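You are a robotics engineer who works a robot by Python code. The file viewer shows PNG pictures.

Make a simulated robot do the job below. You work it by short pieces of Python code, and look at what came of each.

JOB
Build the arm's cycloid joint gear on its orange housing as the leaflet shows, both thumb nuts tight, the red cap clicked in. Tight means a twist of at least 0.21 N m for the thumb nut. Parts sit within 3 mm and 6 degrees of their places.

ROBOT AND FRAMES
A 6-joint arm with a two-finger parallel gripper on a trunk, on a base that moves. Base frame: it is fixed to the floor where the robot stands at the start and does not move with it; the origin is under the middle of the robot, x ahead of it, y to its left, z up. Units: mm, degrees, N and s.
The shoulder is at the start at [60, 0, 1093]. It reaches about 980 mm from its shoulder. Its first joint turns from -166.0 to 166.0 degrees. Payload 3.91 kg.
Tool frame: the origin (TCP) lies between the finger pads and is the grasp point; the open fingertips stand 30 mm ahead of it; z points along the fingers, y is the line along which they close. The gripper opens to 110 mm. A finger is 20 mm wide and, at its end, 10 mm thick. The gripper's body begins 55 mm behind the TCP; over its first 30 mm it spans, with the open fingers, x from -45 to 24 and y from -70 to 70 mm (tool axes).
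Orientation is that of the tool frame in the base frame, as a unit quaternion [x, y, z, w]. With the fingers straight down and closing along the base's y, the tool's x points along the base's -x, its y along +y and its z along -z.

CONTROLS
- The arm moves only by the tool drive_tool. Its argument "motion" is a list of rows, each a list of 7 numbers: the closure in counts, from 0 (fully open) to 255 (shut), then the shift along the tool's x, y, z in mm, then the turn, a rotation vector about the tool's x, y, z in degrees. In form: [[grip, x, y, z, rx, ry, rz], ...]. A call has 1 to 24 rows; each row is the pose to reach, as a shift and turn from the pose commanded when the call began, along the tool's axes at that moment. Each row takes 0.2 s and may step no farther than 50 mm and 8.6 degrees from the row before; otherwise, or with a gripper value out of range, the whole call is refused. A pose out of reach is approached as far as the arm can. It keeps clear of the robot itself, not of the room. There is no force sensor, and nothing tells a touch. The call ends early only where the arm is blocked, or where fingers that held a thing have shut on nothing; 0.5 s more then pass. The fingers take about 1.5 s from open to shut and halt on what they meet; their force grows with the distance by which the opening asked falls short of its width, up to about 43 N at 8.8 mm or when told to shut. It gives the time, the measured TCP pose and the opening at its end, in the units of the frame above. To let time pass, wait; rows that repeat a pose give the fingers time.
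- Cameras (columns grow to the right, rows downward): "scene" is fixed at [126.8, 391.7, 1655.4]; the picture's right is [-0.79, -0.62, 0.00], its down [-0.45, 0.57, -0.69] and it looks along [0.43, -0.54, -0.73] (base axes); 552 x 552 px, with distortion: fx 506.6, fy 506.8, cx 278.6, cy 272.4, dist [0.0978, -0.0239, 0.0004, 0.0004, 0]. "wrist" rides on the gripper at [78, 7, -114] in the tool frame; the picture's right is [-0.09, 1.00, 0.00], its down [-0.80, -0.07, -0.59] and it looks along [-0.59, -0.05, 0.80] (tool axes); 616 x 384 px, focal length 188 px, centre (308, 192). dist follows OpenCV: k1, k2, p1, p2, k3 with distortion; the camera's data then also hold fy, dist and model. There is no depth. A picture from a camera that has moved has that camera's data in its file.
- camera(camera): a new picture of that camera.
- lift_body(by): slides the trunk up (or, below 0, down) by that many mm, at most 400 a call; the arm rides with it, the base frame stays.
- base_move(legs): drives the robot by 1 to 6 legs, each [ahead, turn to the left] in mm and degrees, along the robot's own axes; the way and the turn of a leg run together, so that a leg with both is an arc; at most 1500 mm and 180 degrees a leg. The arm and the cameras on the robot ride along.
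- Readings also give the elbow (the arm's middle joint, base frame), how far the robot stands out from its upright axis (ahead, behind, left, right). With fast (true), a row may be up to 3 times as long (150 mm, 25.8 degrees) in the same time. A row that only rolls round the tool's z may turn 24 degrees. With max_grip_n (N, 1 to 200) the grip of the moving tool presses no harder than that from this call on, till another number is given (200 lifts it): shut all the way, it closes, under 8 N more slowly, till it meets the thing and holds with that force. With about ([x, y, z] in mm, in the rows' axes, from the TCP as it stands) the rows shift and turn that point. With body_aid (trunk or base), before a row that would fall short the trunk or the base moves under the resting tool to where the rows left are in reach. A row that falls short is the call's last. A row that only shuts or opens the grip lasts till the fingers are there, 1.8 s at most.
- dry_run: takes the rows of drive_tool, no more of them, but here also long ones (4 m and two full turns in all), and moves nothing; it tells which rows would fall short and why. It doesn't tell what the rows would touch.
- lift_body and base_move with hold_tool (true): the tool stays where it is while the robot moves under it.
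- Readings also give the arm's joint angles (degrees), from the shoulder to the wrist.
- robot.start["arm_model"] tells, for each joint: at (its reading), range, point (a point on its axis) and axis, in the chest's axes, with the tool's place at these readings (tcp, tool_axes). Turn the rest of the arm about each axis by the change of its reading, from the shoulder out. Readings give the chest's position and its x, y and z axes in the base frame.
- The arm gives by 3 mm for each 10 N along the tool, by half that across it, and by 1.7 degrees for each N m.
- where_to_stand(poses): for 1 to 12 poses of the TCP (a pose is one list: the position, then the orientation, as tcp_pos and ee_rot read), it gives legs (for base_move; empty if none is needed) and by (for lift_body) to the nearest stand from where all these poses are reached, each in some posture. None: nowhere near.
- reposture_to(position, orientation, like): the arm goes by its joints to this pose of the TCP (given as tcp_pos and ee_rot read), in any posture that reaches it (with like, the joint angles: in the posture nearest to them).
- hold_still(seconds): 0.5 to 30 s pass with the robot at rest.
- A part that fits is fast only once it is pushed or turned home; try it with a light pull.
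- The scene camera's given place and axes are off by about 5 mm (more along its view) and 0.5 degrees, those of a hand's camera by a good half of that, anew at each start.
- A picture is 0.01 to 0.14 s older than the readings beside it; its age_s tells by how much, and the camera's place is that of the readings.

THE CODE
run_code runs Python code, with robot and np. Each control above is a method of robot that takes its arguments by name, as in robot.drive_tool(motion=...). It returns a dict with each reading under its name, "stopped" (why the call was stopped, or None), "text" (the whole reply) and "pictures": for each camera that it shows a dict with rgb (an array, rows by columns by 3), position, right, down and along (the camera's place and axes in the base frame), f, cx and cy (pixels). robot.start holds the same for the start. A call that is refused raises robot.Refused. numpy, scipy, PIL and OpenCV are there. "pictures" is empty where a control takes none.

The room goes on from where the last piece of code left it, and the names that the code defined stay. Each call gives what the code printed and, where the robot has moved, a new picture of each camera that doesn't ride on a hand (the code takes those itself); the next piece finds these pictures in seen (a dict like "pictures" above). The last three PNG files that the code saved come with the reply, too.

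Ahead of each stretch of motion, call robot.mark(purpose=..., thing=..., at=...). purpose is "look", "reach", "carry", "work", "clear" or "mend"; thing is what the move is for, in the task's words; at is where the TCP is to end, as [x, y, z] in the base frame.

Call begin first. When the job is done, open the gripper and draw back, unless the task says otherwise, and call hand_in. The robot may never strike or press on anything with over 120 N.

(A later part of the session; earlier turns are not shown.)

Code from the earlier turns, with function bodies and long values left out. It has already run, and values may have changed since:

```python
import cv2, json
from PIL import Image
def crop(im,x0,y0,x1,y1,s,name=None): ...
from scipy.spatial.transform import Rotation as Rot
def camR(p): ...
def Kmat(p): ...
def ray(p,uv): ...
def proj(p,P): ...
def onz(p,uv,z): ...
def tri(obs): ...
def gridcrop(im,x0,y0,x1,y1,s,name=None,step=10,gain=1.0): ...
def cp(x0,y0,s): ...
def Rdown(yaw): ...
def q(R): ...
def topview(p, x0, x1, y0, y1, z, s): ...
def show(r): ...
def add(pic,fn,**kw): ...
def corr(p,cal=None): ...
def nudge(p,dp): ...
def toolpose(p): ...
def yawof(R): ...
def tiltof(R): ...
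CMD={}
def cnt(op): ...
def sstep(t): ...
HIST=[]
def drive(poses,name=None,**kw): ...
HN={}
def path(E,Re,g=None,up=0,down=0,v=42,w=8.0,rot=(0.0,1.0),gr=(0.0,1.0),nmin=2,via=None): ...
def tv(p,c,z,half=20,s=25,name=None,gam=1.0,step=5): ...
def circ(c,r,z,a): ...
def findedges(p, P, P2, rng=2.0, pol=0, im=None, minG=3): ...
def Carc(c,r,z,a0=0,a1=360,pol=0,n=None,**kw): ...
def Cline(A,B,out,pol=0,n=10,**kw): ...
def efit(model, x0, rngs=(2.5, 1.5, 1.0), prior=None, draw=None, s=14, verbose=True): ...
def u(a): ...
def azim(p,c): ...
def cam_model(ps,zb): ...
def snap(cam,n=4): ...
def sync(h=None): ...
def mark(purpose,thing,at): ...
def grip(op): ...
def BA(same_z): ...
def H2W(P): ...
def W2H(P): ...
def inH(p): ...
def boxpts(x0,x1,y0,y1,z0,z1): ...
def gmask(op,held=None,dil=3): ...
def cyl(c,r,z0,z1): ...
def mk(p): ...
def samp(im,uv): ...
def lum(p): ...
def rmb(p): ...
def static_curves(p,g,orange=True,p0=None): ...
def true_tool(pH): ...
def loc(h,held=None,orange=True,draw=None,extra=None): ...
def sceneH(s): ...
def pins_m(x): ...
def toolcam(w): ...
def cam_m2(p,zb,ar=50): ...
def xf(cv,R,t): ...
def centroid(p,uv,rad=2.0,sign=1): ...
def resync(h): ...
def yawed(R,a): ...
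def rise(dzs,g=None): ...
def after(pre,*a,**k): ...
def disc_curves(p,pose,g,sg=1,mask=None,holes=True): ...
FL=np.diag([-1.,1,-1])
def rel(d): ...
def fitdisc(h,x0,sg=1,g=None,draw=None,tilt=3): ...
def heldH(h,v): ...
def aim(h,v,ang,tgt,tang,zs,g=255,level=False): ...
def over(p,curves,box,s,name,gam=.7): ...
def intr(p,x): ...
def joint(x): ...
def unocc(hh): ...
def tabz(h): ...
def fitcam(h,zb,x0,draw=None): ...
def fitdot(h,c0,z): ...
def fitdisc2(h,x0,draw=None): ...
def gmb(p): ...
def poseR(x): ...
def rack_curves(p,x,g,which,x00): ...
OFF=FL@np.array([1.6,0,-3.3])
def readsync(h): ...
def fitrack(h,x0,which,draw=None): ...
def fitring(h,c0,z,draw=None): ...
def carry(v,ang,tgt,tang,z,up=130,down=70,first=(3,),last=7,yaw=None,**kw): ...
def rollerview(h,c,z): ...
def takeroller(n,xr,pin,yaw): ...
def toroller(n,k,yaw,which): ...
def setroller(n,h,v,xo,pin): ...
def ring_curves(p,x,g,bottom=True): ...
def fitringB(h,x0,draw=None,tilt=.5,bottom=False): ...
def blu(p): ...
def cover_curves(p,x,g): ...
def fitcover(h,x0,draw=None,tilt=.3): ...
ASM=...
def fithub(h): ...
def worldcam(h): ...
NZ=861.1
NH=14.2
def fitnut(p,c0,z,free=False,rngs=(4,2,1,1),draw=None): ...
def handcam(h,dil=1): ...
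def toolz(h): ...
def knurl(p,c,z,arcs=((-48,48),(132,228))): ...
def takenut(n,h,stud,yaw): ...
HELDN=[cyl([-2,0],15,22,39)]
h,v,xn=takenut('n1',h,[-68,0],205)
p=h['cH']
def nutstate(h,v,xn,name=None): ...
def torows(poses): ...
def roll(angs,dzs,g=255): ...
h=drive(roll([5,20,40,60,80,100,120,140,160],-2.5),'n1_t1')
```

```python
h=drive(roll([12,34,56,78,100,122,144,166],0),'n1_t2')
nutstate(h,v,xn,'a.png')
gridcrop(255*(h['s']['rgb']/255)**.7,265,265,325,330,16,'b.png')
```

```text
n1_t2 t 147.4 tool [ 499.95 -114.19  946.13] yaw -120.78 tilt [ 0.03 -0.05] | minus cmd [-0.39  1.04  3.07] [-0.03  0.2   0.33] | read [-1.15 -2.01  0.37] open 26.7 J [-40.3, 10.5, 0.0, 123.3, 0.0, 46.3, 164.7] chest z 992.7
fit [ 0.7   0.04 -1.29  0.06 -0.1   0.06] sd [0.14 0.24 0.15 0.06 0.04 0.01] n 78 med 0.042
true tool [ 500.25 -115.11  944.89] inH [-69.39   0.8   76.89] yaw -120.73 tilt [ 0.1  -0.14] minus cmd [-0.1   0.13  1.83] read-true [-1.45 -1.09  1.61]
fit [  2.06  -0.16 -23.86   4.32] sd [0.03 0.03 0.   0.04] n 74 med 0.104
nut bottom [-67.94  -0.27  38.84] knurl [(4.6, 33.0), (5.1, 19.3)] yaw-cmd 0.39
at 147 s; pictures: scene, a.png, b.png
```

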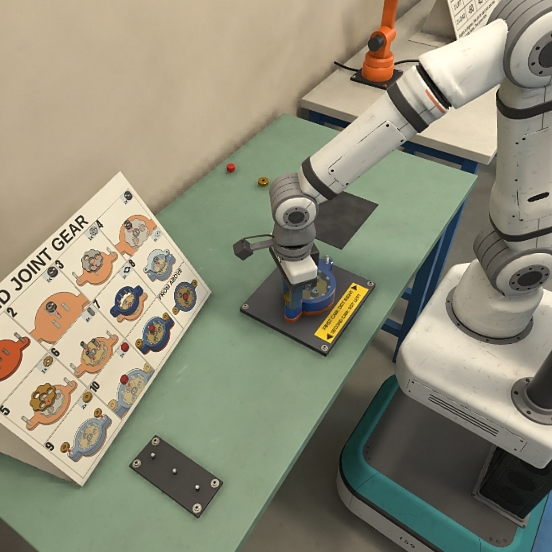

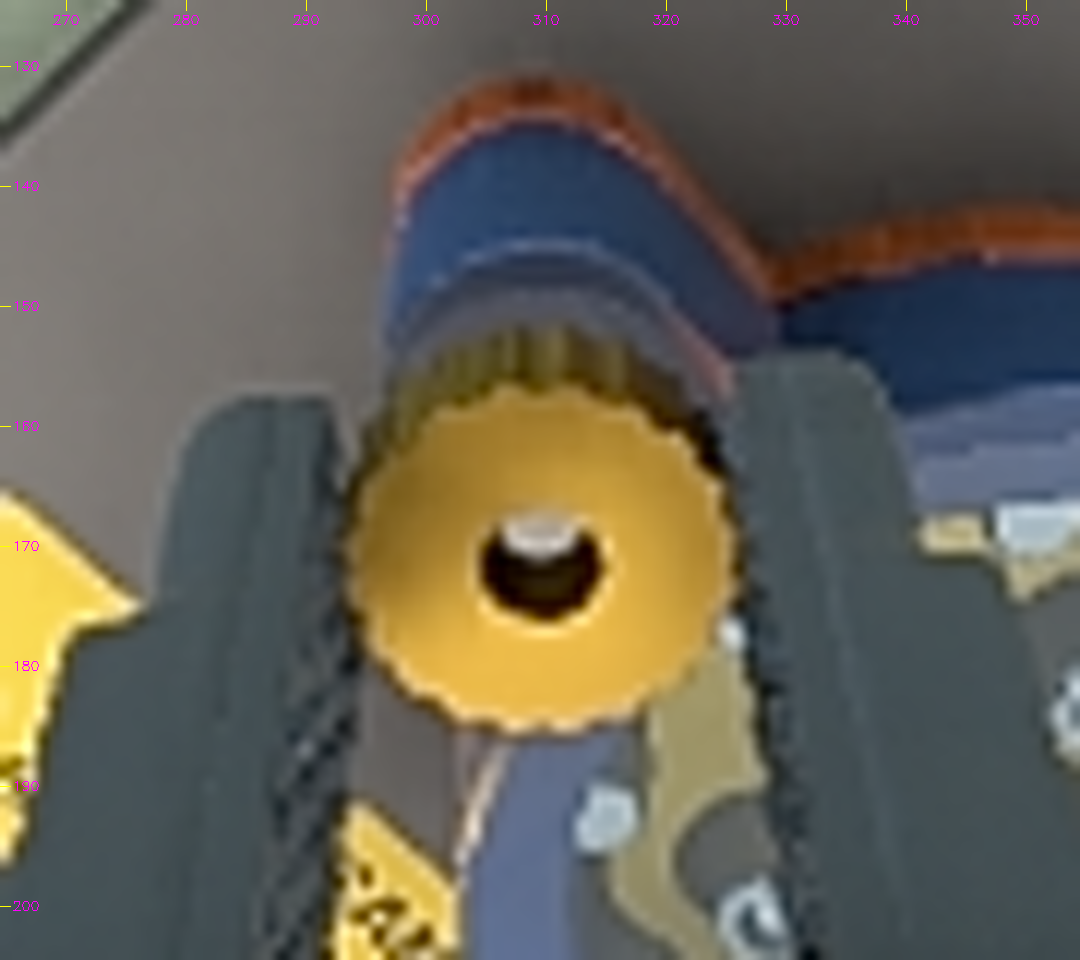

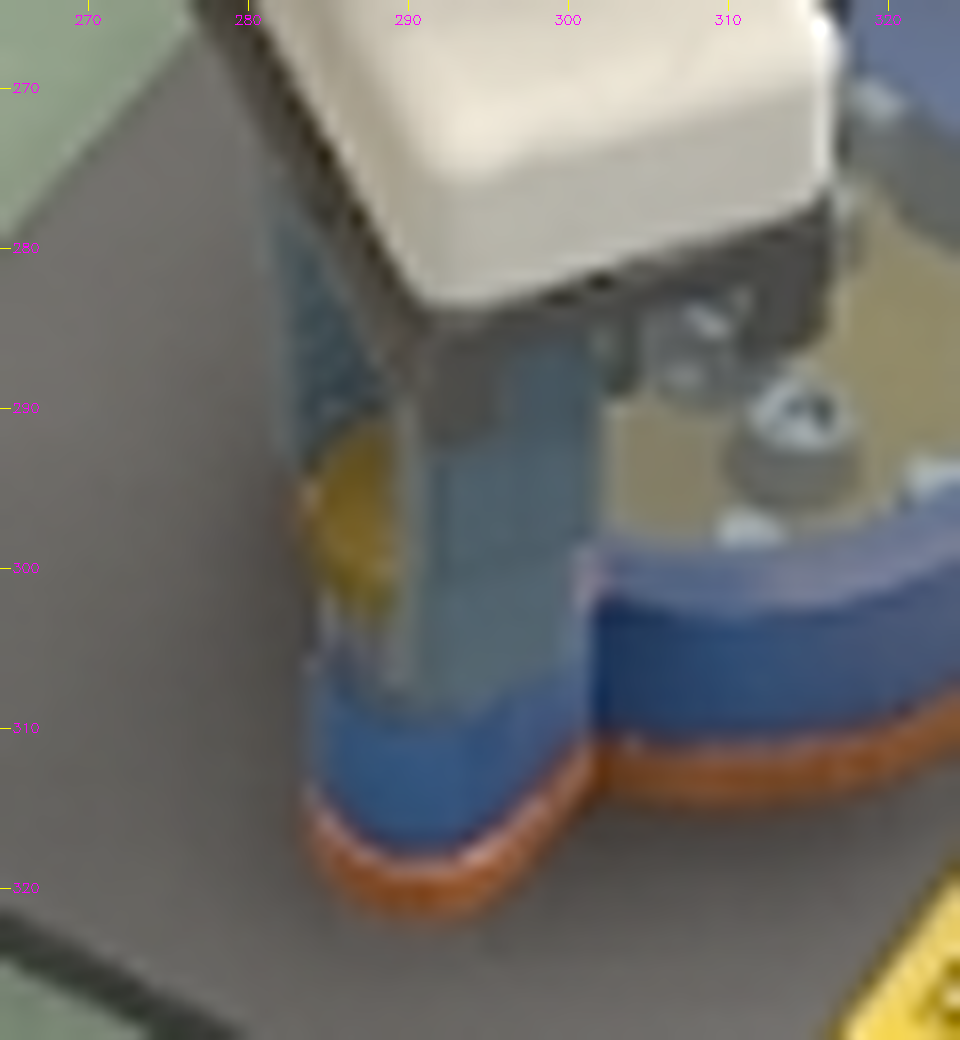

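```python
def sweep(total,step=23.5):
    n=int(np.ceil(abs(total)/step+.45)); w_=np.ones(n); w_[0]=.55 if n>1 else 1
    return list(np.cumsum(w_)/w_.sum()*total)
def rewind(n,h,gN=25):
    j6=h['r']['joint angles'][6]; pre=h['tp'][2]-CMD['p'][2]
    drive(roll([0],pre*.5,cnt(37)))
    drive(roll(sweep(-165-j6),pre*.5,cnt(37)))
    return drive(grip(0),n,max_grip_n=gN)
h=rewind('n1_re1',h)
loc(h,HELDN,extra=ASM,orange=False)
def nutH(h,stud):
    p=dict(h['cH']); p['occ']=gmask(h['r']['opening'],dil=1)
    x2=fitnut(p,stud,52,rngs=(3,2,1,1)); d=ray(p,proj(p,x2[:3])); t=((np.array(stud)-x2[:2])@d[:2])/(d[:2]@d[:2]); X=x2[:3]+t*d
    print('nut top',X,'knurl in hand',knurl(handcam(h),*(lambda q_:(q_[:2],q_[2]))(FL@h['tR'].T@(H2W(X)-h['tp'])))); return X
for k in ['n1_on','n1_t1','n1_t2','n1_re1']: nutH(HN[k],[-68,0])
a_=sweep(225)
h=drive(roll(a_,-1-np.array(a_)/360*2.5),'n1_t3')
nutstate(h,v,xn,'a.png'); nutH(h,[-68,0])
```

```text
None t 148.2 tool [ 499.67 -114.46  943.31] yaw -120.95 tilt [-0.02  0.  ] | minus cmd [-0.67  0.77 -0.66] [0.02 0.25 0.16] | read [-1.87 -0.94  0.69] open 36.8 J [-40.3, 10.5, 0.0, 123.4, 0.0, 46.2, 164.9] chest z 992.7
None t 151.8 tool [ 500.33 -115.77  944.04] yaw -151.02 tilt [ 0.21 -0.19] | minus cmd [-0.58  0.07 -0.86] [-0.17  0.01  0.39] | read [-2.23 -0.43  1.56] open 36.8 J [-40.4, 10.5, 0.0, 123.4, -0.4, 46.2, -164.7] chest z 992.7
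n1_re1 t 153.1 tool [ 500.17 -115.68  945.  ] yaw -151.49 tilt [ 0.11 -0.24] | minus cmd [-0.75  0.15  0.1 ] [-0.22  0.12 -0.08] | read [-1.87 -0.62  0.3 ] open 27.1 J [-40.4, 10.5, 0.0, 123.3, -0.4, 46.2, -164.3] chest z 992.7
fit [ 0.11 -0.31 -0.87  0.32 -0.05  0.04] sd [0.2  0.25 0.2  0.06 0.05 0.02] n 66 med 0.049
true tool [ 500.53 -115.92  943.73] inH [-68.55   1.01  75.73] yaw -151.45 tilt [ 0.43 -0.26] minus cmd [-0.38 -0.08 -1.16] read-true [-2.23 -0.38  1.57]
fit [-67.24  -2.    52.     4.32] sd [0.05 0.05 0.   0.05] n 67 med 0.131
nut top [-67.84   0.05  55.62] knurl in hand [(3.3, 46.1), (3.9, 37.3)]
fit [-69.04   1.3   52.     4.33] sd [0.07 0.09 0.   0.07] n 80 med 0.188
nut top [-68.05  -0.04  54.83] knurl in hand [(5.0, 9.1), (3.7, 14.0)]
fit [-67.27  -0.88  52.     4.36] sd [0.03 0.04 0.   0.04] n 74 med 0.103
nut top [-68.14  -0.17  53.88] knurl in hand [(4.6, 33.1), (5.2, 19.7)]
fit [-67.44  -1.39  52.     4.29] sd [0.06 0.06 0.   0.05] n 77 med 0.163
nut top [-67.96   0.02  54.52] knurl in hand [(17.9, 57.1), (17.0, 41.4)]
n1_t3 t 155.9 tool [ 499.27 -117.21  943.28] yaw -16.83 tilt [-0.17 -0.18] | minus cmd [ 1.28 -1.05  0.95] [-0.16  0.4  -0.41] | read [-1.77  0.91  1.52] open 27.0 J [-40.2, 10.7, 0.0, 123.3, 0.0, 46.2, 60.5] chest z 992.7
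fit [-1.27 -1.33 -0.64  0.15 -0.07  0.16] sd [0.34 0.47 0.34 0.13 0.1  0.03] n 134 med 0.120
true tool [ 498.23 -115.96  942.87] inH [-68.71  -1.29  74.87] yaw -16.66 tilt [-0.01 -0.24] minus cmd [0.24 0.19 0.54] read-true [-0.73 -0.34  1.93]
fit [  2.37  -0.12 -23.86   4.38] sd [0.05 0.05 0.   0.05] n 83 med 0.144
nut bottom [-67.8    0.27  36.81] knurl [(1.5, 8.4), (3.3, 6.0)] yaw-cmd -0.25
fit [-67.87   0.3   52.     4.33] sd [0.04 0.03 0.   0.04] n 81 med 0.108
nut top [-68.01   0.01  52.54] knurl in hand [(1.5, 9.7), (2.6, 13.8)]
at 156 s; pictures: scene, a.png
```

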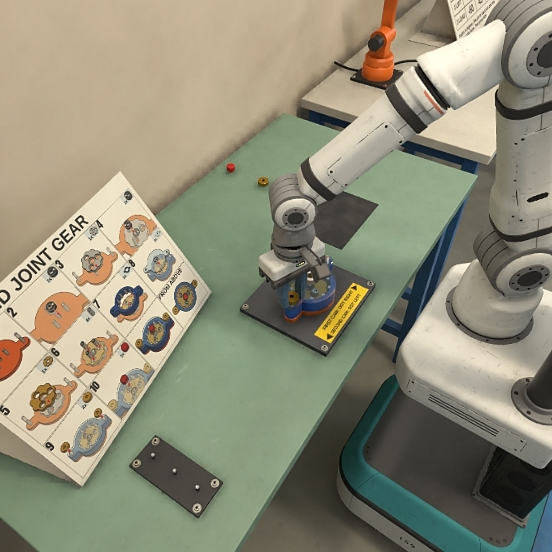

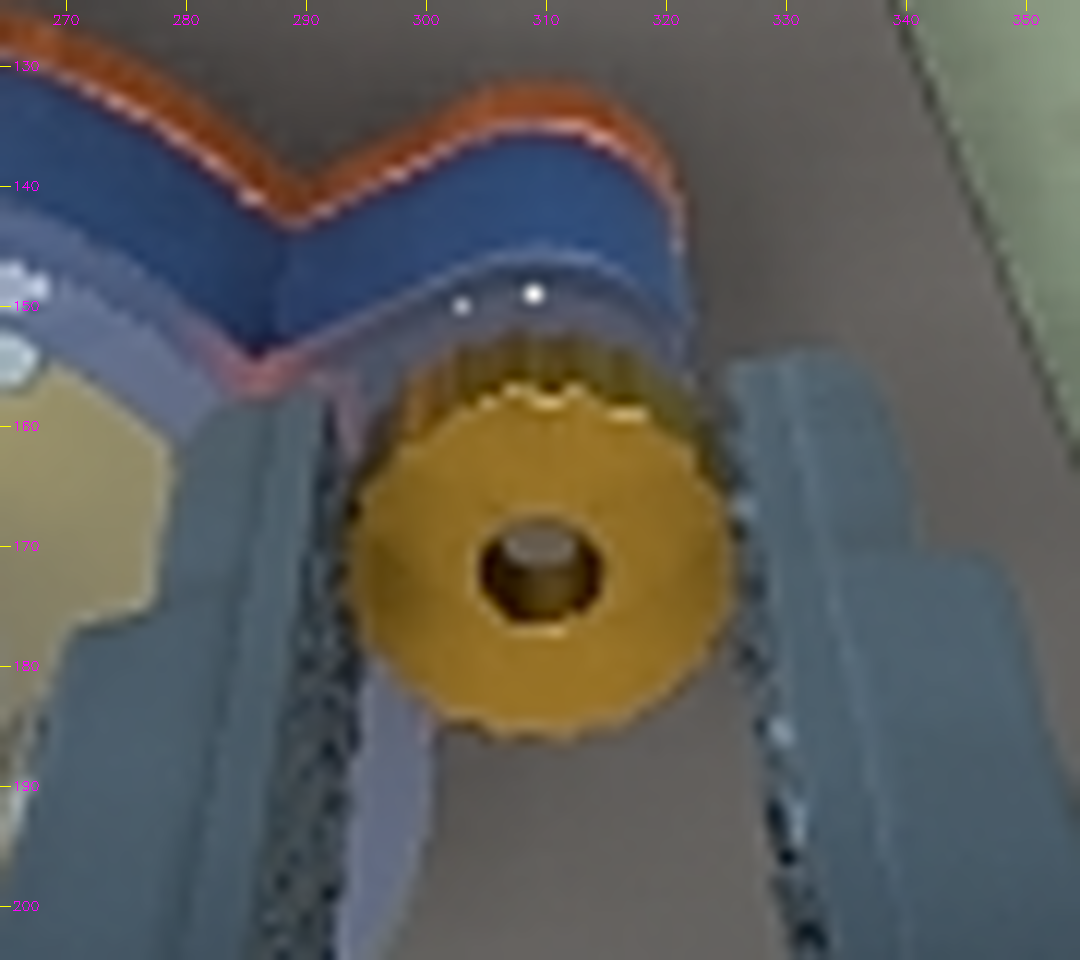

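```python
a_=sweep(105)
h=drive(roll(a_,-.5-np.array(a_)/360*2),'n1_t4')
nutstate(h,v,xn,'a.png'); nutH(h,[-68,0])
def strip(names,name):
    rows=[]
    for k in names:
        hh=HN[k]; tc=handcam(hh); x2=efit(lambda x:[(tc,Carc(x[:2],x[2],-23.8,0,360,1,24,minG=20)),(tc,Carc(x[:2],13.68,-23.8,0,360,-1,80,im=rmb(tc),minG=10,mask=mk(tc)))],[2,0,4.3],verbose=False)
        a=np.arange(120,240,.1); P=np.stack([circ(x2,r_,-23.8,a) for r_ in np.arange(11.5,13.9,.06)]+[circ(x2,13.9,-23.8-d_,a) for d_ in np.arange(0,12,.12)])
        uv=proj(tc,P).astype(np.float32); o=cv2.remap(tc['rgb'].astype(np.float32),uv[...,0],uv[...,1],cv2.INTER_CUBIC); o=np.ascontiguousarray(np.clip(o*230/np.percentile(o,98),0,255).astype(np.uint8))
        for X in range(60,1200,180): cv2.line(o,(X,0),(X,12),(255,0,255),1)
        cv2.putText(o,k,(5,130),0,.6,(255,255,255),1); rows.append(o)
    Image.fromarray(np.vstack(rows)).save(name)
strip(['n1_over','n1_on','n1_t1','n1_t2','n1_re1','n1_t3','n1_t4'],'b.png')
```

```text
n1_t4 t 157.4 tool [ 499.54 -117.2   944.02] yaw -121.37 tilt [-0.16 -0.09] | minus cmd [-0.82 -1.96  2.77] [-0.07  0.38  0.04] | read [-1.74  1.    0.28] open 26.3 J [-40.2, 10.7, 0.0, 123.4, 0.0, 46.1, 165.2] chest z 992.7
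fit [-1.89  0.14 -1.15  0.23 -0.02  0.06] sd [0.12 0.23 0.14 0.06 0.04 0.01] n 76 med 0.034
true tool [ 500.03 -115.36  942.69] inH [-69.15   0.56  74.69] yaw -121.31 tilt [ 0.07 -0.09] minus cmd [-0.33 -0.12  1.45] read-true [-2.23 -0.84  1.61]
fit [  2.65  -0.21 -23.86   4.38] sd [0.03 0.03 0.   0.03] n 71 med 0.085
nut bottom [-67.75  -0.53  36.64] knurl [(5.1, 28.2), (7.3, 6.5)] yaw-cmd 0.10
fit [-67.68  -0.69  52.     4.36] sd [0.03 0.03 0.   0.03] n 70 med 0.091
nut top [-68.21  -0.24  53.15] knurl in hand [(5.1, 28.4), (6.8, 8.6)]
at 157 s; pictures: scene, a.png, b.png
```

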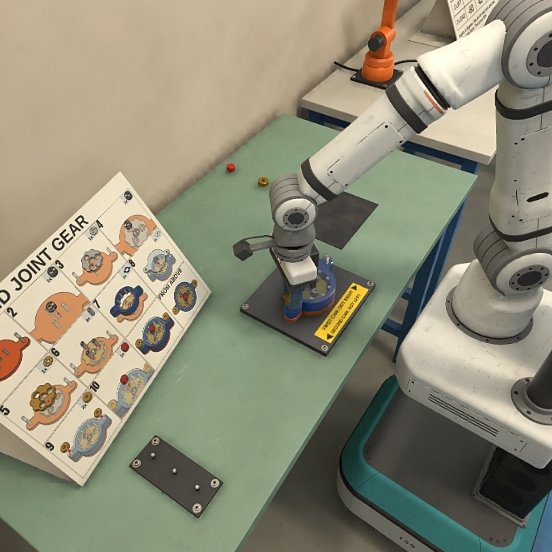

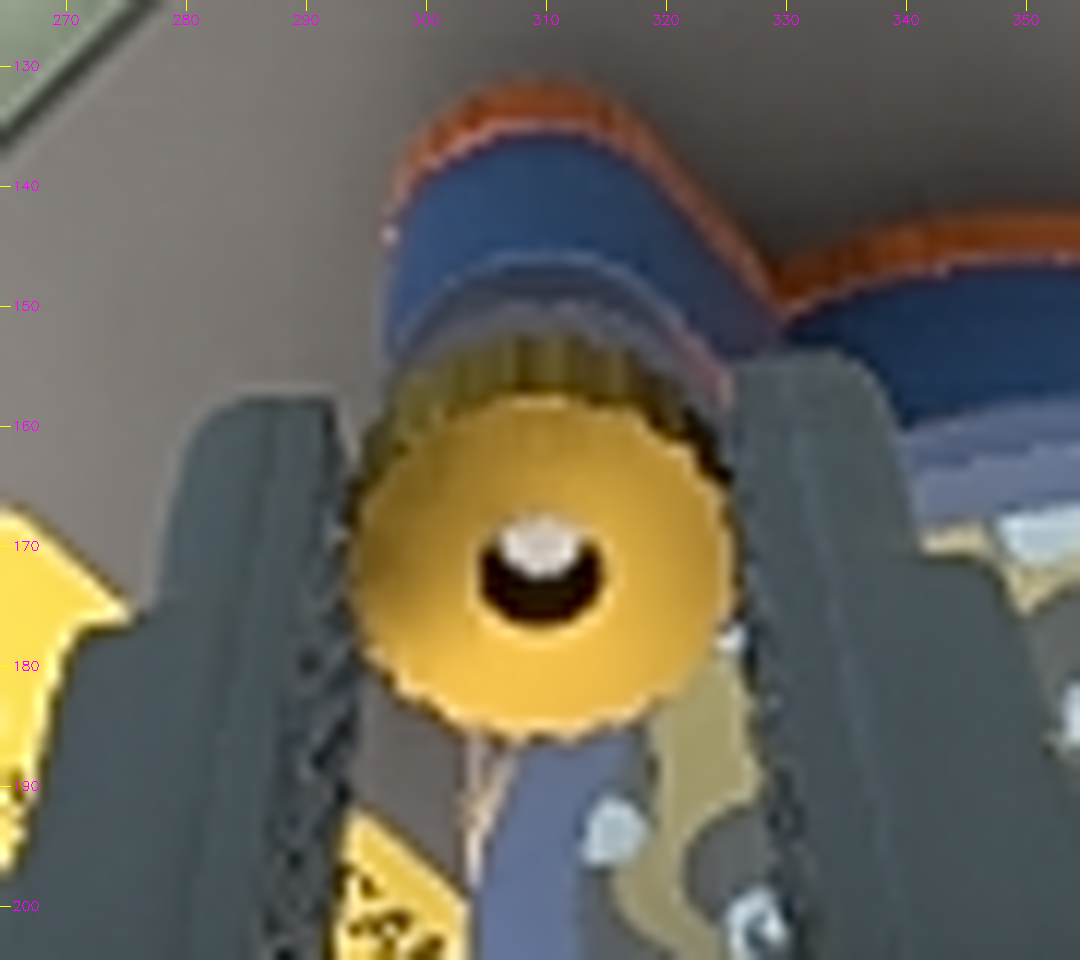

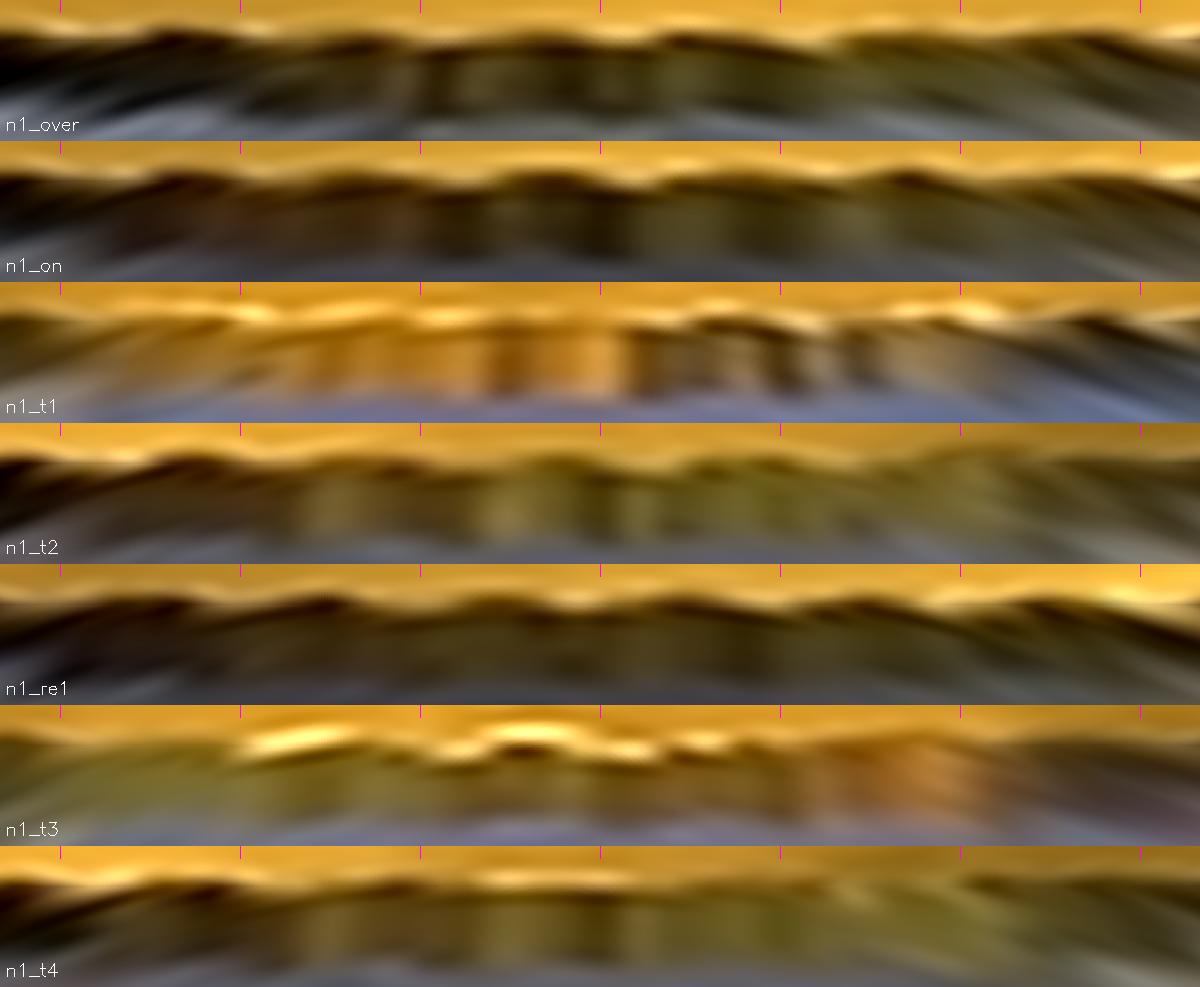

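```python
def bore(h,stud,zs=47.5):
    p=dict(h['cH']); az=azim(p,stud); A=u(az)
    def m(x): return [(p,Carc(np.array(stud)+x[3]*u(az+90),3.1,x[0],az-70,az+70,-1,16,minG=10)),(p,Carc(np.array(stud)+x[2]*u(az+90),4.33,x[1],az-115,az+115,1,24,minG=20))]
    X=np.array([zs,53,0,0.]); return efit(m,X,rngs=(1.8,1.2,1),verbose=False)
outs=[]
for k in ['n1_on','n1_t1','n1_t2','n1_re1','n1_t3','n1_t4']:
    x=bore(HN[k],[-68,0]); print(k,x,'depth %.2f'%(x[1]-x[0]))
    outs.append(crop(255*(HN[k]['w']['rgb']/255)**.7,300,162,320,182,15))
Image.fromarray(np.hstack(outs)).save('a.png')
for k in HIST[-8:]: print(k['name'],k['r']['joint angles'],k['r']['opening'],'%.2f'%yawof(Rot.from_quat(k['r']['ee_rot']).as_matrix()),'%.2f'%yawof(k['cR']),k['w']['k'])
```

```text
n1_on [43.94 55.49  0.12  0.19] depth 11.55
n1_t1 [47.7  54.57  0.12 -0.05] depth 6.87
n1_t2 [46.97 53.88 -0.19 -0.17] depth 6.91
n1_re1 [47.04 54.29  0.04 -1.62] depth 7.24
n1_t3 [46.62 52.56  0.   -0.03] depth 5.94
n1_t4 [47.85 53.14 -0.3  -0.2 ] depth 5.29
n1_on [-40.3, 10.3, 0.0, 123.2, -0.2, 46.5, -160.8] 27.0 -155.18 -155.11 0
n1_t1 [-40.2, 10.5, 0.0, 123.1, 0.1, 46.7, -1.3] 27.0 45.18 44.89 0
n1_t2 [-40.3, 10.5, 0.0, 123.3, 0.0, 46.3, 164.7] 26.7 -120.67 -121.11 0
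None [-40.3, 10.5, 0.0, 123.4, 0.0, 46.2, 164.9] 36.8 -121.02 -121.11 0
None [-40.4, 10.5, 0.0, 123.4, -0.4, 46.2, -164.7] 36.8 -151.04 -151.41 0
n1_re1 [-40.4, 10.5, 0.0, 123.3, -0.4, 46.2, -164.3] 27.1 -151.40 -151.41 0
n1_t3 [-40.2, 10.7, 0.0, 123.3, 0.0, 46.2, 60.5] 27.0 -16.80 -16.41 0
n1_t4 [-40.2, 10.7, 0.0, 123.4, 0.0, 46.1, 165.2] 26.3 -121.28 -121.41 0
at 157 s; pictures: a.png
```

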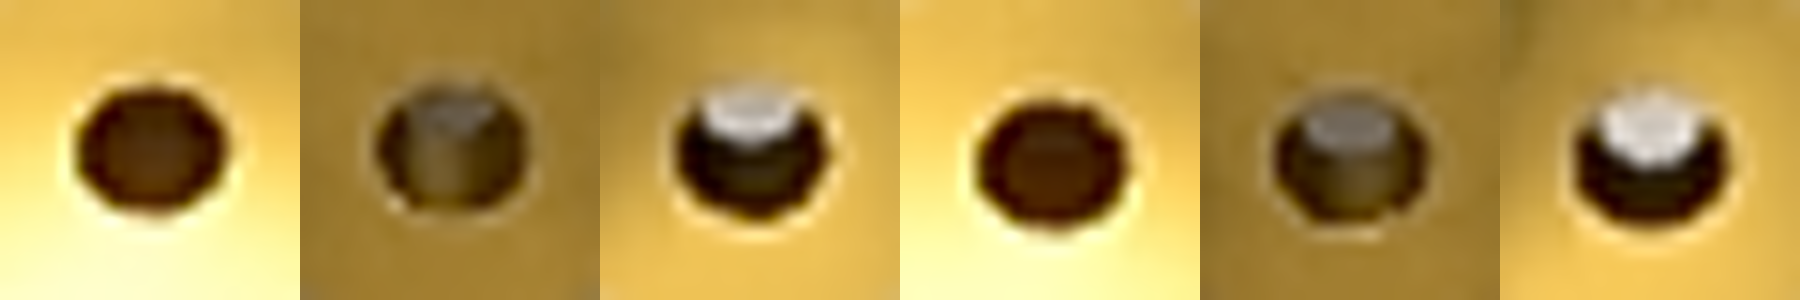

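```python
def nutcheck(h,stud):
    loc(h,HELDN,extra=ASM,orange=False); X=nutH(h,stud); b_=bore(h,stud)
    print('>>',h['name'],'top %.2f depth %.2f'%(X[2],b_[1]-b_[0]),'lag %.2f'%((yawof(h['tR'])-yawof(h['cR'])+180)%360-180),'read lag %.2f'%((yawof(Rot.from_quat(h['r']['ee_rot']).as_matrix())-yawof(h['cR'])+180)%360-180),'preload %.2f'%(h['tp'][2]-h['cp'][2]),'open',h['r']['opening'])
def bores(names,name): Image.fromarray(np.hstack([crop(255*(HN[k]['w']['rgb']/255)**.8,288,145,332,190,10) for k in names])).save(name)
h=rewind('n1_re2',h); nutcheck(h,[-68,0])
a_=sweep(330)
h=drive(roll(a_,-1-np.array(a_)/360*1.6),'n1_t5'); nutcheck(h,[-68,0])
bores(['n1_t2','n1_t4','n1_re2','n1_t5'],'a.png'); strip(['n1_t2','n1_re1','n1_t4','n1_re2','n1_t5'],'b.png')
```

```text
None t 158.2 tool [ 501.82 -116.    943.67] yaw -121.11 tilt [-0.16 -0.13] | minus cmd [ 1.46 -0.76  1.7 ] [-0.11  0.39  0.31] | read [-2.92  0.3  -0.17] open 37.6 J [-40.2, 10.8, 0.0, 123.4, 0.0, 46.1, 165.0] chest z 992.7
None t 162.0 tool [ 500.97 -115.8   943.64] yaw -151.22 tilt [ 0.29 -0.18] | minus cmd [0.04 0.04 0.95] [-0.16 -0.06 -0.01] | read [-1.97 -0.5   0.56] open 37.6 J [-40.4, 10.7, 0.0, 123.4, -0.4, 46.0, -164.6] chest z 992.7
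n1_re2 t 163.0 tool [ 500.94 -115.66  943.45] yaw -151.24 tilt [ 0.28 -0.17] | minus cmd [0.01 0.17 0.76] [-0.15 -0.05 -0.03] | read [-2.04 -0.44  0.55] open 26.8 J [-40.4, 10.7, 0.0, 123.3, -0.4, 45.9, -164.5] chest z 992.7
fit [ 0.02 -0.11 -0.45  0.14  0.01  0.11] sd [0.21 0.27 0.22 0.07 0.06 0.02] n 65 med 0.057
true tool [ 501.18 -115.78  942.81] inH [-68.63   1.67  74.81] yaw -151.13 tilt [ 0.42 -0.15] minus cmd [0.25 0.05 0.11] read-true [-2.28 -0.32  1.19]
fit [-67.4   -0.96  52.     4.3 ] sd [0.09 0.08 0.   0.08] n 68 med 0.200
nut top [-67.79   0.08  53.85] knurl in hand [(16.1, 59.6), (16.3, 40.8)]
>> n1_re2 top 53.85 depth 5.25 lag 0.08 read lag 0.18 preload 0.11 open 26.8
n1_t5 t 166.5 tool [ 500.05 -115.46  942.67] yaw -121.09 tilt [-0.26 -0.05] | minus cmd [-0.31 -0.22  2.44] [-0.03  0.48  0.13] | read [-1.05 -0.44 -0.27] open 26.5 J [-40.2, 10.9, 0.0, 123.3, 0.1, 45.9, 164.9] chest z 992.7
fit [-0.83  0.06 -1.16  0.23 -0.06  0.03] sd [0.15 0.29 0.17 0.07 0.05 0.01] n 77 med 0.041
true tool [ 500.53 -114.74  941.37] inH [-69.73   1.11  73.37] yaw -121.06 tilt [-0.02 -0.1 ] minus cmd [0.17 0.5  1.14] read-true [-1.53 -1.16  1.03]
fit [-68.25  -0.14  52.     4.36] sd [0.05 0.04 0.   0.05] n 70 med 0.114
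nut top [-68.17  -0.2   51.84] knurl in hand [(0.1, 26.3), (1.7, 12.5)]
>> n1_t5 top 51.84 depth 4.19 lag 0.15 read lag 0.03 preload 1.14 open 26.5
at 166 s; pictures: scene, a.png, b.png
```

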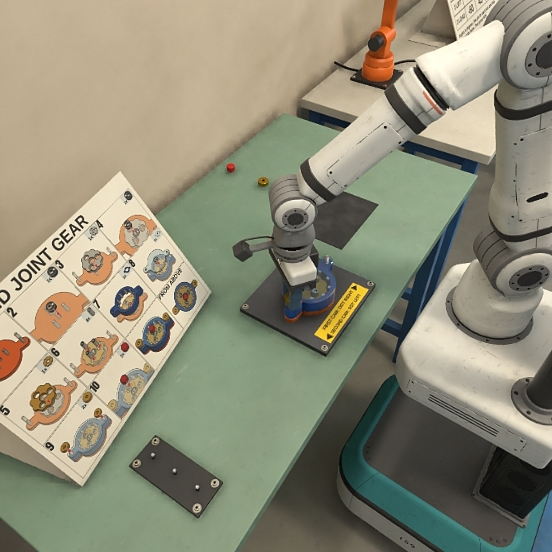

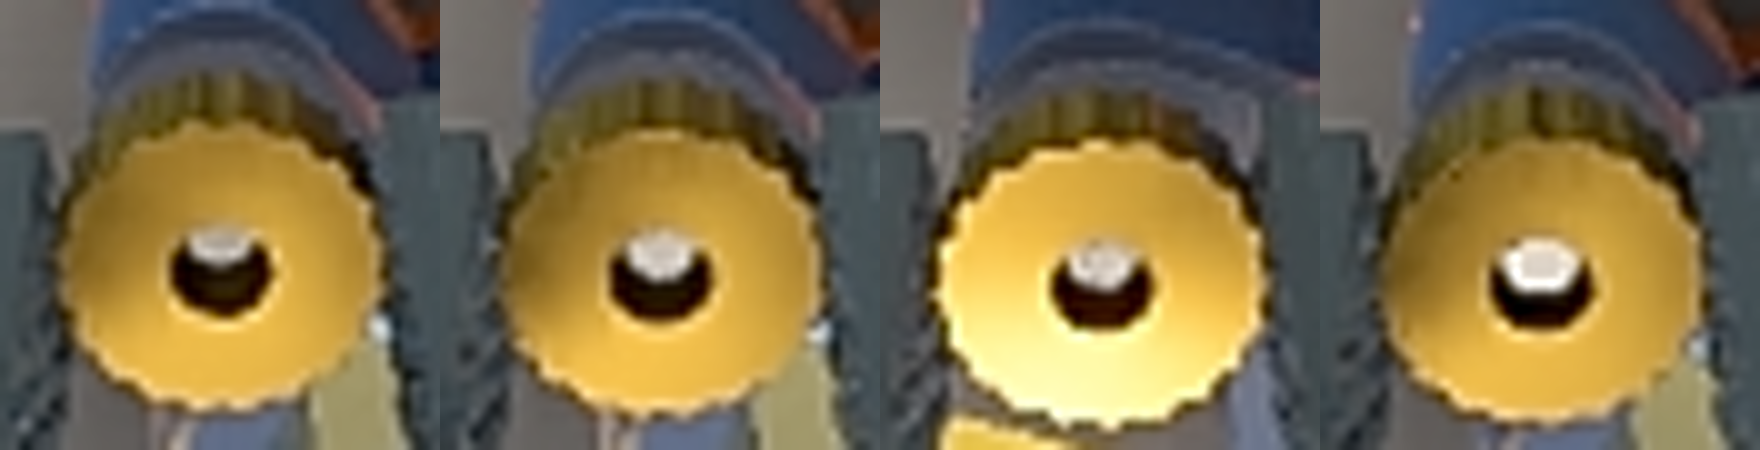

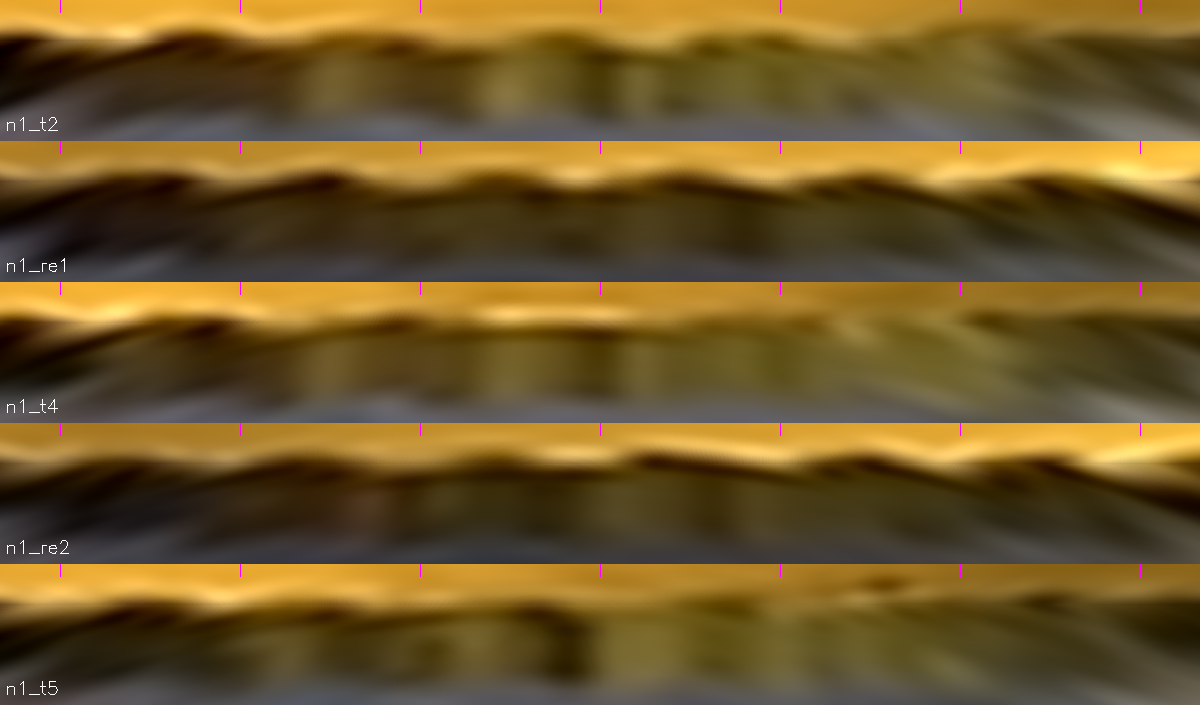

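```python
def lag(h): return (yawof(h['tR'])-yawof(h['cR'])+180)%360-180
h=rewind('n1_re3',h); nutcheck(h,[-68,0])
a_=sweep(171)
h=drive(roll(a_,-.8-np.array(a_)/360*1.25),'n1_t6'); nutcheck(h,[-68,0]); L=['n1_t5','n1_re3','n1_t6']
if lag(h)<.55:
    a_=sweep(159)
    h=drive(roll(a_,-np.array(a_)/360*1.25),'n1_t7'); nutcheck(h,[-68,0]); L.append('n1_t7')
bores(L,'a.png'); strip(L,'b.png')
```

```text
None t 167.3 tool [ 500.7  -114.48  940.79] yaw -121.15 tilt [-0.24 -0.09] | minus cmd [ 0.35  0.76 -0.01] [-0.07  0.47  0.06] | read [-1.3  -1.22  0.81] open 37.3 J [-40.2, 11.0, 0.0, 123.4, 0.0, 45.8, 165.0] chest z 992.7
None t 170.8 tool [ 501.06 -115.73  941.65] yaw -151.12 tilt [ 0.31 -0.23] | minus cmd [0.13 0.11 0.28] [-0.21 -0.08  0.19] | read [-2.06 -0.57  1.15] open 37.3 J [-40.4, 10.7, 0.0, 123.6, -0.4, 45.7, -164.5] chest z 992.7
n1_re3 t 171.7 tool [ 500.98 -115.65  941.44] yaw -151.09 tilt [ 0.31 -0.22] | minus cmd [0.05 0.18 0.07] [-0.2  -0.08  0.23] | read [-2.08 -0.65  1.26] open 26.4 J [-40.4, 10.8, 0.0, 123.5, -0.4, 45.6, -164.6] chest z 992.7
fit [-0.14  0.12 -0.41 -0.01 -0.09 -0.03] sd [0.14 0.16 0.14 0.04 0.04 0.01] n 64 med 0.037
true tool [ 501.08 -115.64  941.08] inH [-68.78   1.58  73.08] yaw -151.11 tilt [ 0.31 -0.31] minus cmd [ 0.15  0.2  -0.29] read-true [-2.18 -0.66  1.62]
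fit [-67.98  -0.04  52.     4.22] sd [0.08 0.09 0.   0.09] n 71 med 0.198
nut top [-67.99   0.    52.08] knurl in hand [(12.3, 41.9), (11.7, 33.9)]
>> n1_re3 top 52.08 depth 4.08 lag 0.20 read lag 0.27 preload -0.29 open 26.4
n1_t6 t 173.7 tool [ 497.78 -118.41  940.8 ] yaw 37.87 tilt [-0.24 -0.31] | minus cmd [-0.49 -0.83  0.83] [-0.3   0.46  0.19] | read [-0.58  1.61  1.4 ] open 26.4 J [-40.2, 10.9, 0.0, 123.6, 0.0, 45.8, 6.0] chest z 992.7
fit [-0.66  0.62  0.05 -0.04  0.09  0.04] sd [0.25 0.13 0.11 0.04 0.06 0.02] n 100 med 0.066
true tool [ 498.21 -117.47  940.87] inH [-67.21  -1.44  72.87] yaw 37.92 tilt [-0.29 -0.22] minus cmd [-0.05  0.11  0.9 ] read-true [-1.01  0.67  1.33]
fit [-67.74  -0.34  52.     4.31] sd [0.06 0.05 0.   0.05] n 78 med 0.140
nut top [-67.95   0.03  51.3 ] knurl in hand [(12.5, 7.1), (12.1, 26.0)]
>> n1_t6 top 51.30 depth 4.02 lag 0.23 read lag 0.23 preload 0.90 open 26.4
n1_t7 t 176.0 tool [ 500.81 -115.84  940.81] yaw -121.34 tilt [-0.19 -0.14] | minus cmd [ 0.44 -0.61  1.39] [-0.13  0.41 -0.02] | read [-2.91 -0.26 -0.31] open 26.2 J [-40.3, 11.1, 0.0, 123.4, 0.0, 45.8, 165.2] chest z 992.7
fit [-1.22 -0.52 -0.87  0.11 -0.09  0.04] sd [0.15 0.26 0.16 0.06 0.04 0.01] n 75 med 0.042
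true tool [ 500.45 -114.87  939.94] inH [-69.61   1.02  71.94] yaw -121.30 tilt [-0.08 -0.23] minus cmd [0.09 0.37 0.52] read-true [-2.55 -1.23  0.56]
fit [-68.76   0.4   52.     4.32] sd [0.05 0.04 0.   0.05] n 68 med 0.119
nut top [-68.12  -0.14  50.62] knurl in hand [(12.1, 24.7), (13.6, 16.9)]
>> n1_t7 top 50.62 depth 2.89 lag 0.02 read lag 0.13 preload 0.52 open 26.2
at 176 s; pictures: scene, a.png, b.png
```

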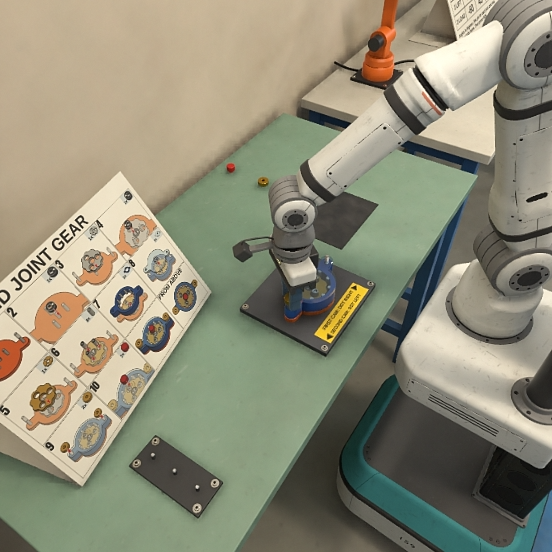

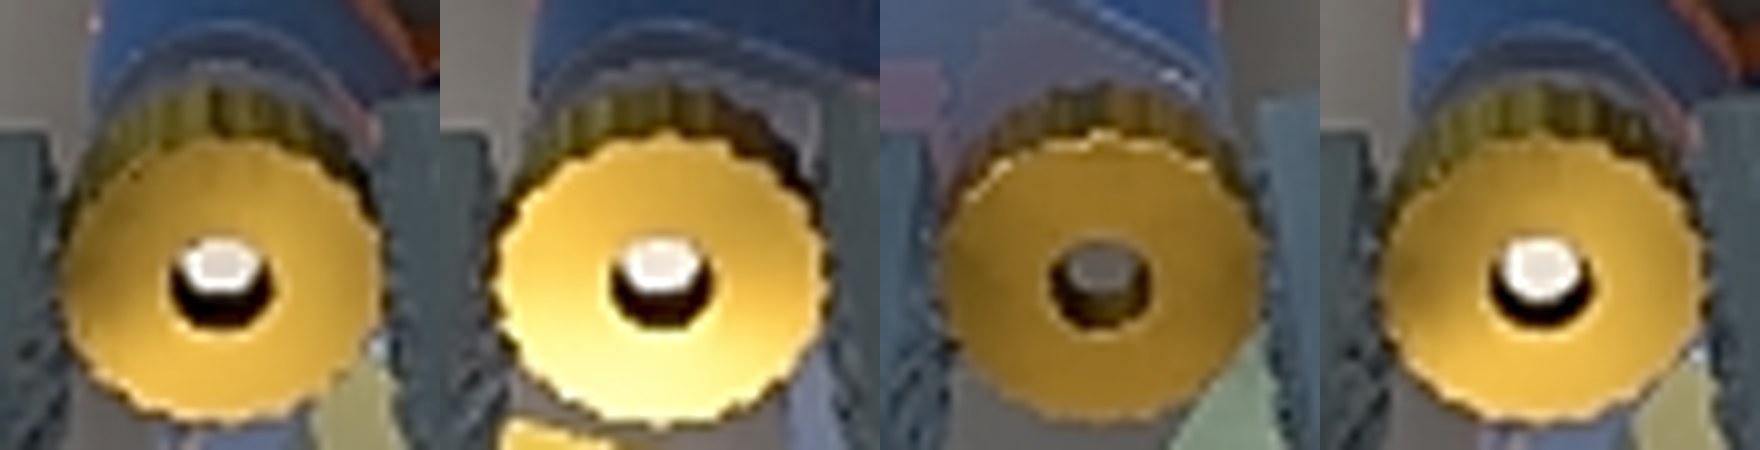

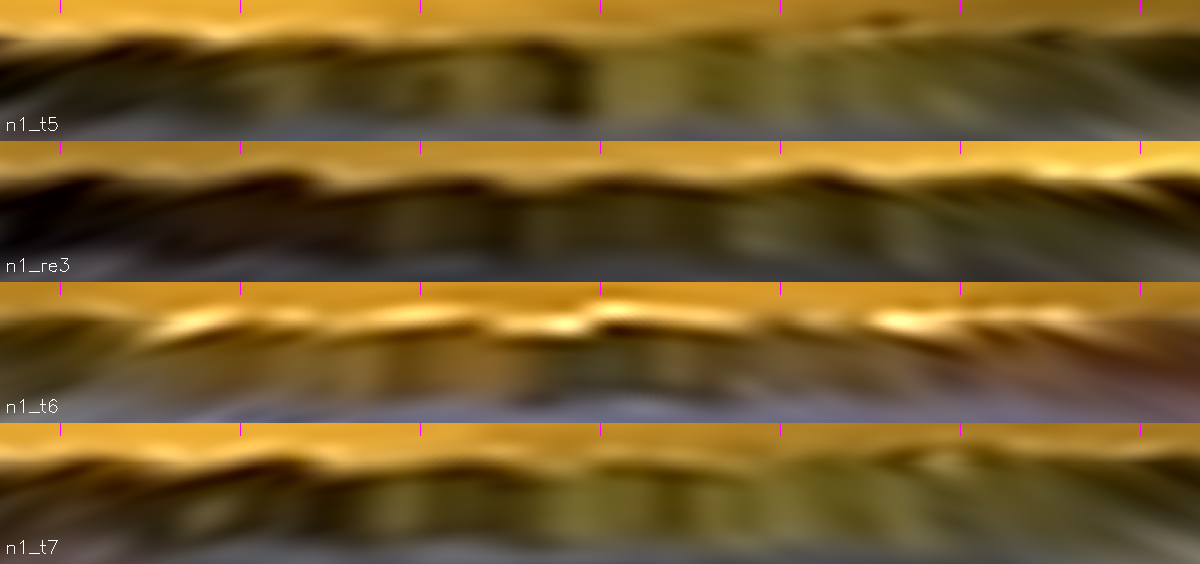

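```python
def nutcheck(h,stud):
    loc(h,HELDN,extra=ASM,orange=False); X=nutH(h,stud); b_=bore(h,stud)
    q_=FL@h['tR'].T@(H2W(X)-h['tp']); kn=knurl(handcam(h),q_[:2],q_[2])
    h['kn']=np.degrees(np.angle(sum(a*np.exp(1j*np.radians(20*ph)) for ph,a in kn)))/20%18; h['top']=X[2]; h['depth']=b_[1]-b_[0]
    print('>>',h['name'],'top %.2f depth %.2f knurl %.1f'%(X[2],h['depth'],h['kn']),'lag %.2f'%lag(h),'read lag %.2f'%((yawof(Rot.from_quat(h['r']['ee_rot']).as_matrix())-yawof(h['cR'])+180)%360-180),'preload %.2f'%(h['tp'][2]-h['cp'][2]),'open',h['r']['opening'])
def stages(n,h,stud,angs):
    L=[h['name']]
    for i,A in enumerate(angs):
        k0=h['kn']; a_=sweep(A)
        h=drive(roll(a_,(-.8 if i==0 else 0)-np.array(a_)/360*1.25),'%s_%d'%(n,i)); nutcheck(h,stud); L.append(h['name'])
        if h['r']['stopped'] or lag(h)>.55 or abs((h['kn']-k0+9)%18-9)>3.5: break
    bores(L,'a.png'); strip(L,'b.png'); return h
h=rewind('n1_re4',h); nutcheck(h,[-68,0])
h=stages('n1_s5',h,[-68,0],[135,99,96])
```

```text
None t 176.7 tool [ 500.29 -114.38  938.1 ] yaw -121.37 tilt [-0.13 -0.18] | minus cmd [-0.08  0.86 -1.58] [-0.16  0.36 -0.06] | read [-1.69 -1.02  1.1 ] open 38.0 J [-40.3, 11.2, 0.0, 123.5, 0.0, 45.7, 165.3] chest z 992.7
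None t 180.2 tool [ 501.15 -116.41  940.88] yaw -150.96 tilt [ 0.1  -0.37] | minus cmd [ 0.21 -0.58  0.94] [-0.35  0.12  0.15] | read [-3.45  0.81  0.02] open 38.0 J [-40.4, 11.0, 0.0, 123.5, -0.4, 45.8, -164.7] chest z 992.7
n1_re4 t 181.5 tool [ 501.36 -116.63  940.67] yaw -150.92 tilt [ 0.05 -0.41] | minus cmd [ 0.43 -0.8   0.73] [-0.39  0.18  0.19] | read [-3.36  0.83 -0.07] open 26.5 J [-40.4, 11.1, 0.0, 123.5, -0.4, 45.8, -164.8] chest z 992.7
fit [-1.05 -0.39 -1.13  0.02 -0.06  0.02] sd [0.2  0.23 0.21 0.06 0.06 0.02] n 64 med 0.051
true tool [ 500.95 -115.77  939.54] inH [-68.66   1.44  71.54] yaw -150.89 tilt [ 0.07 -0.47] minus cmd [ 0.01  0.06 -0.4 ] read-true [-2.95 -0.03  1.06]
fit [-68.05   0.29  52.     4.09] sd [0.09 0.1  0.   0.11] n 70 med 0.200
nut top [-67.94   0.02  51.53] knurl in hand [(5.8, 37.8), (5.6, 34.7)]
>> n1_re4 top 51.53 depth 2.80 knurl 5.7 lag 0.22 read lag 0.18 preload -0.40 open 26.5
n1_s5_0 t 183.6 tool [ 499.   -117.22  940.81] yaw 73.74 tilt [-0.16 -0.41] | minus cmd [-0.1   0.93  2.14] [-0.39  0.39 -0.14] | read [-1.1   1.22 -1.91] open 26.5 J [-40.3, 11.0, 0.0, 123.6, -0.2, 45.6, -29.7] chest z 992.7
fit [ 0.87  0.96 -1.29 -0.18 -0.05  0.09] sd [0.16 0.18 0.07 0.05 0.04 0.02] n 90 med 0.056
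true tool [ 499.56 -118.09  939.35] inH [-66.48  -0.14  71.35] yaw 73.83 tilt [-0.34 -0.47] minus cmd [0.47 0.06 0.69] read-true [-1.66  2.09 -0.45]
fit [-66.74  -0.14  52.     4.33] sd [0.05 0.06 0.   0.05] n 72 med 0.150
nut top [-67.83   0.36  49.96] knurl in hand [(0.8, 0.6), (5.9, 31.1)]
>> n1_s5_0 top 49.96 depth 2.50 knurl 5.8 lag -0.05 read lag 0.01 preload 0.69 open 26.5
n1_s5_1 t 185.0 tool [ 498.9  -116.59  940.02] yaw -24.63 tilt [ 0.1  -0.31] | minus cmd [ 0.81 -0.67  1.7 ] [-0.29  0.13  0.48] | read [-0.5   0.89 -1.32] open 27.1 J [-40.3, 11.0, 0.0, 123.6, -0.4, 45.5, 68.9] chest z 992.7
fit [-0.67 -0.65 -1.3   0.22 -0.04  0.04] sd [0.18 0.3  0.19 0.09 0.05 0.02] n 134 med 0.080
true tool [ 498.66 -115.98  939.01] inH [-68.66  -0.86  71.01] yaw -24.59 tilt [ 0.32 -0.33] minus cmd [ 0.57 -0.05  0.69] read-true [-0.26  0.28 -0.31]
fit [-68.77  -1.21  52.     4.29] sd [0.07 0.07 0.   0.07] n 71 med 0.180
nut top [-67.97  -0.02  49.65] knurl in hand [(8.4, 12.7), (8.4, 14.5)]
>> n1_s5_1 top 49.65 depth 2.62 knurl 8.4 lag 0.52 read lag 0.52 preload 0.69 open 27.1
n1_s5_2 t 186.9 tool [ 499.93 -114.89  939.48] yaw -120.69 tilt [-0.08 -0.11] | minus cmd [-0.43  0.35  1.49] [-0.09  0.31  0.43] | read [-1.83  0.09  0.52] open 27.0 J [-40.3, 11.1, 0.0, 123.6, 0.0, 45.3, 164.6] chest z 992.8
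fit [ 0.13  0.29 -1.02  0.11 -0.03 -0.07] sd [0.12 0.22 0.13 0.05 0.04 0.01] n 76 med 0.037
true tool [ 500.38 -114.97  938.4 ] inH [-69.51   0.94  70.4 ] yaw -120.76 tilt [ 0.03 -0.12] minus cmd [0.01 0.27 0.4 ] read-true [-2.28  0.17  1.6 ]
fit [-69.22   0.71  52.     4.39] sd [0.1  0.07 0.   0.08] n 71 med 0.182
nut top [-68.15  -0.18  49.72] knurl in hand [(13.9, 34.5), (15.4, 11.0)]
>> n1_s5_2 top 49.72 depth 2.52 knurl 14.3 lag 0.35 read lag 0.45 preload 0.40 open 27.0
at 187 s; pictures: scene, a.png, b.png
```

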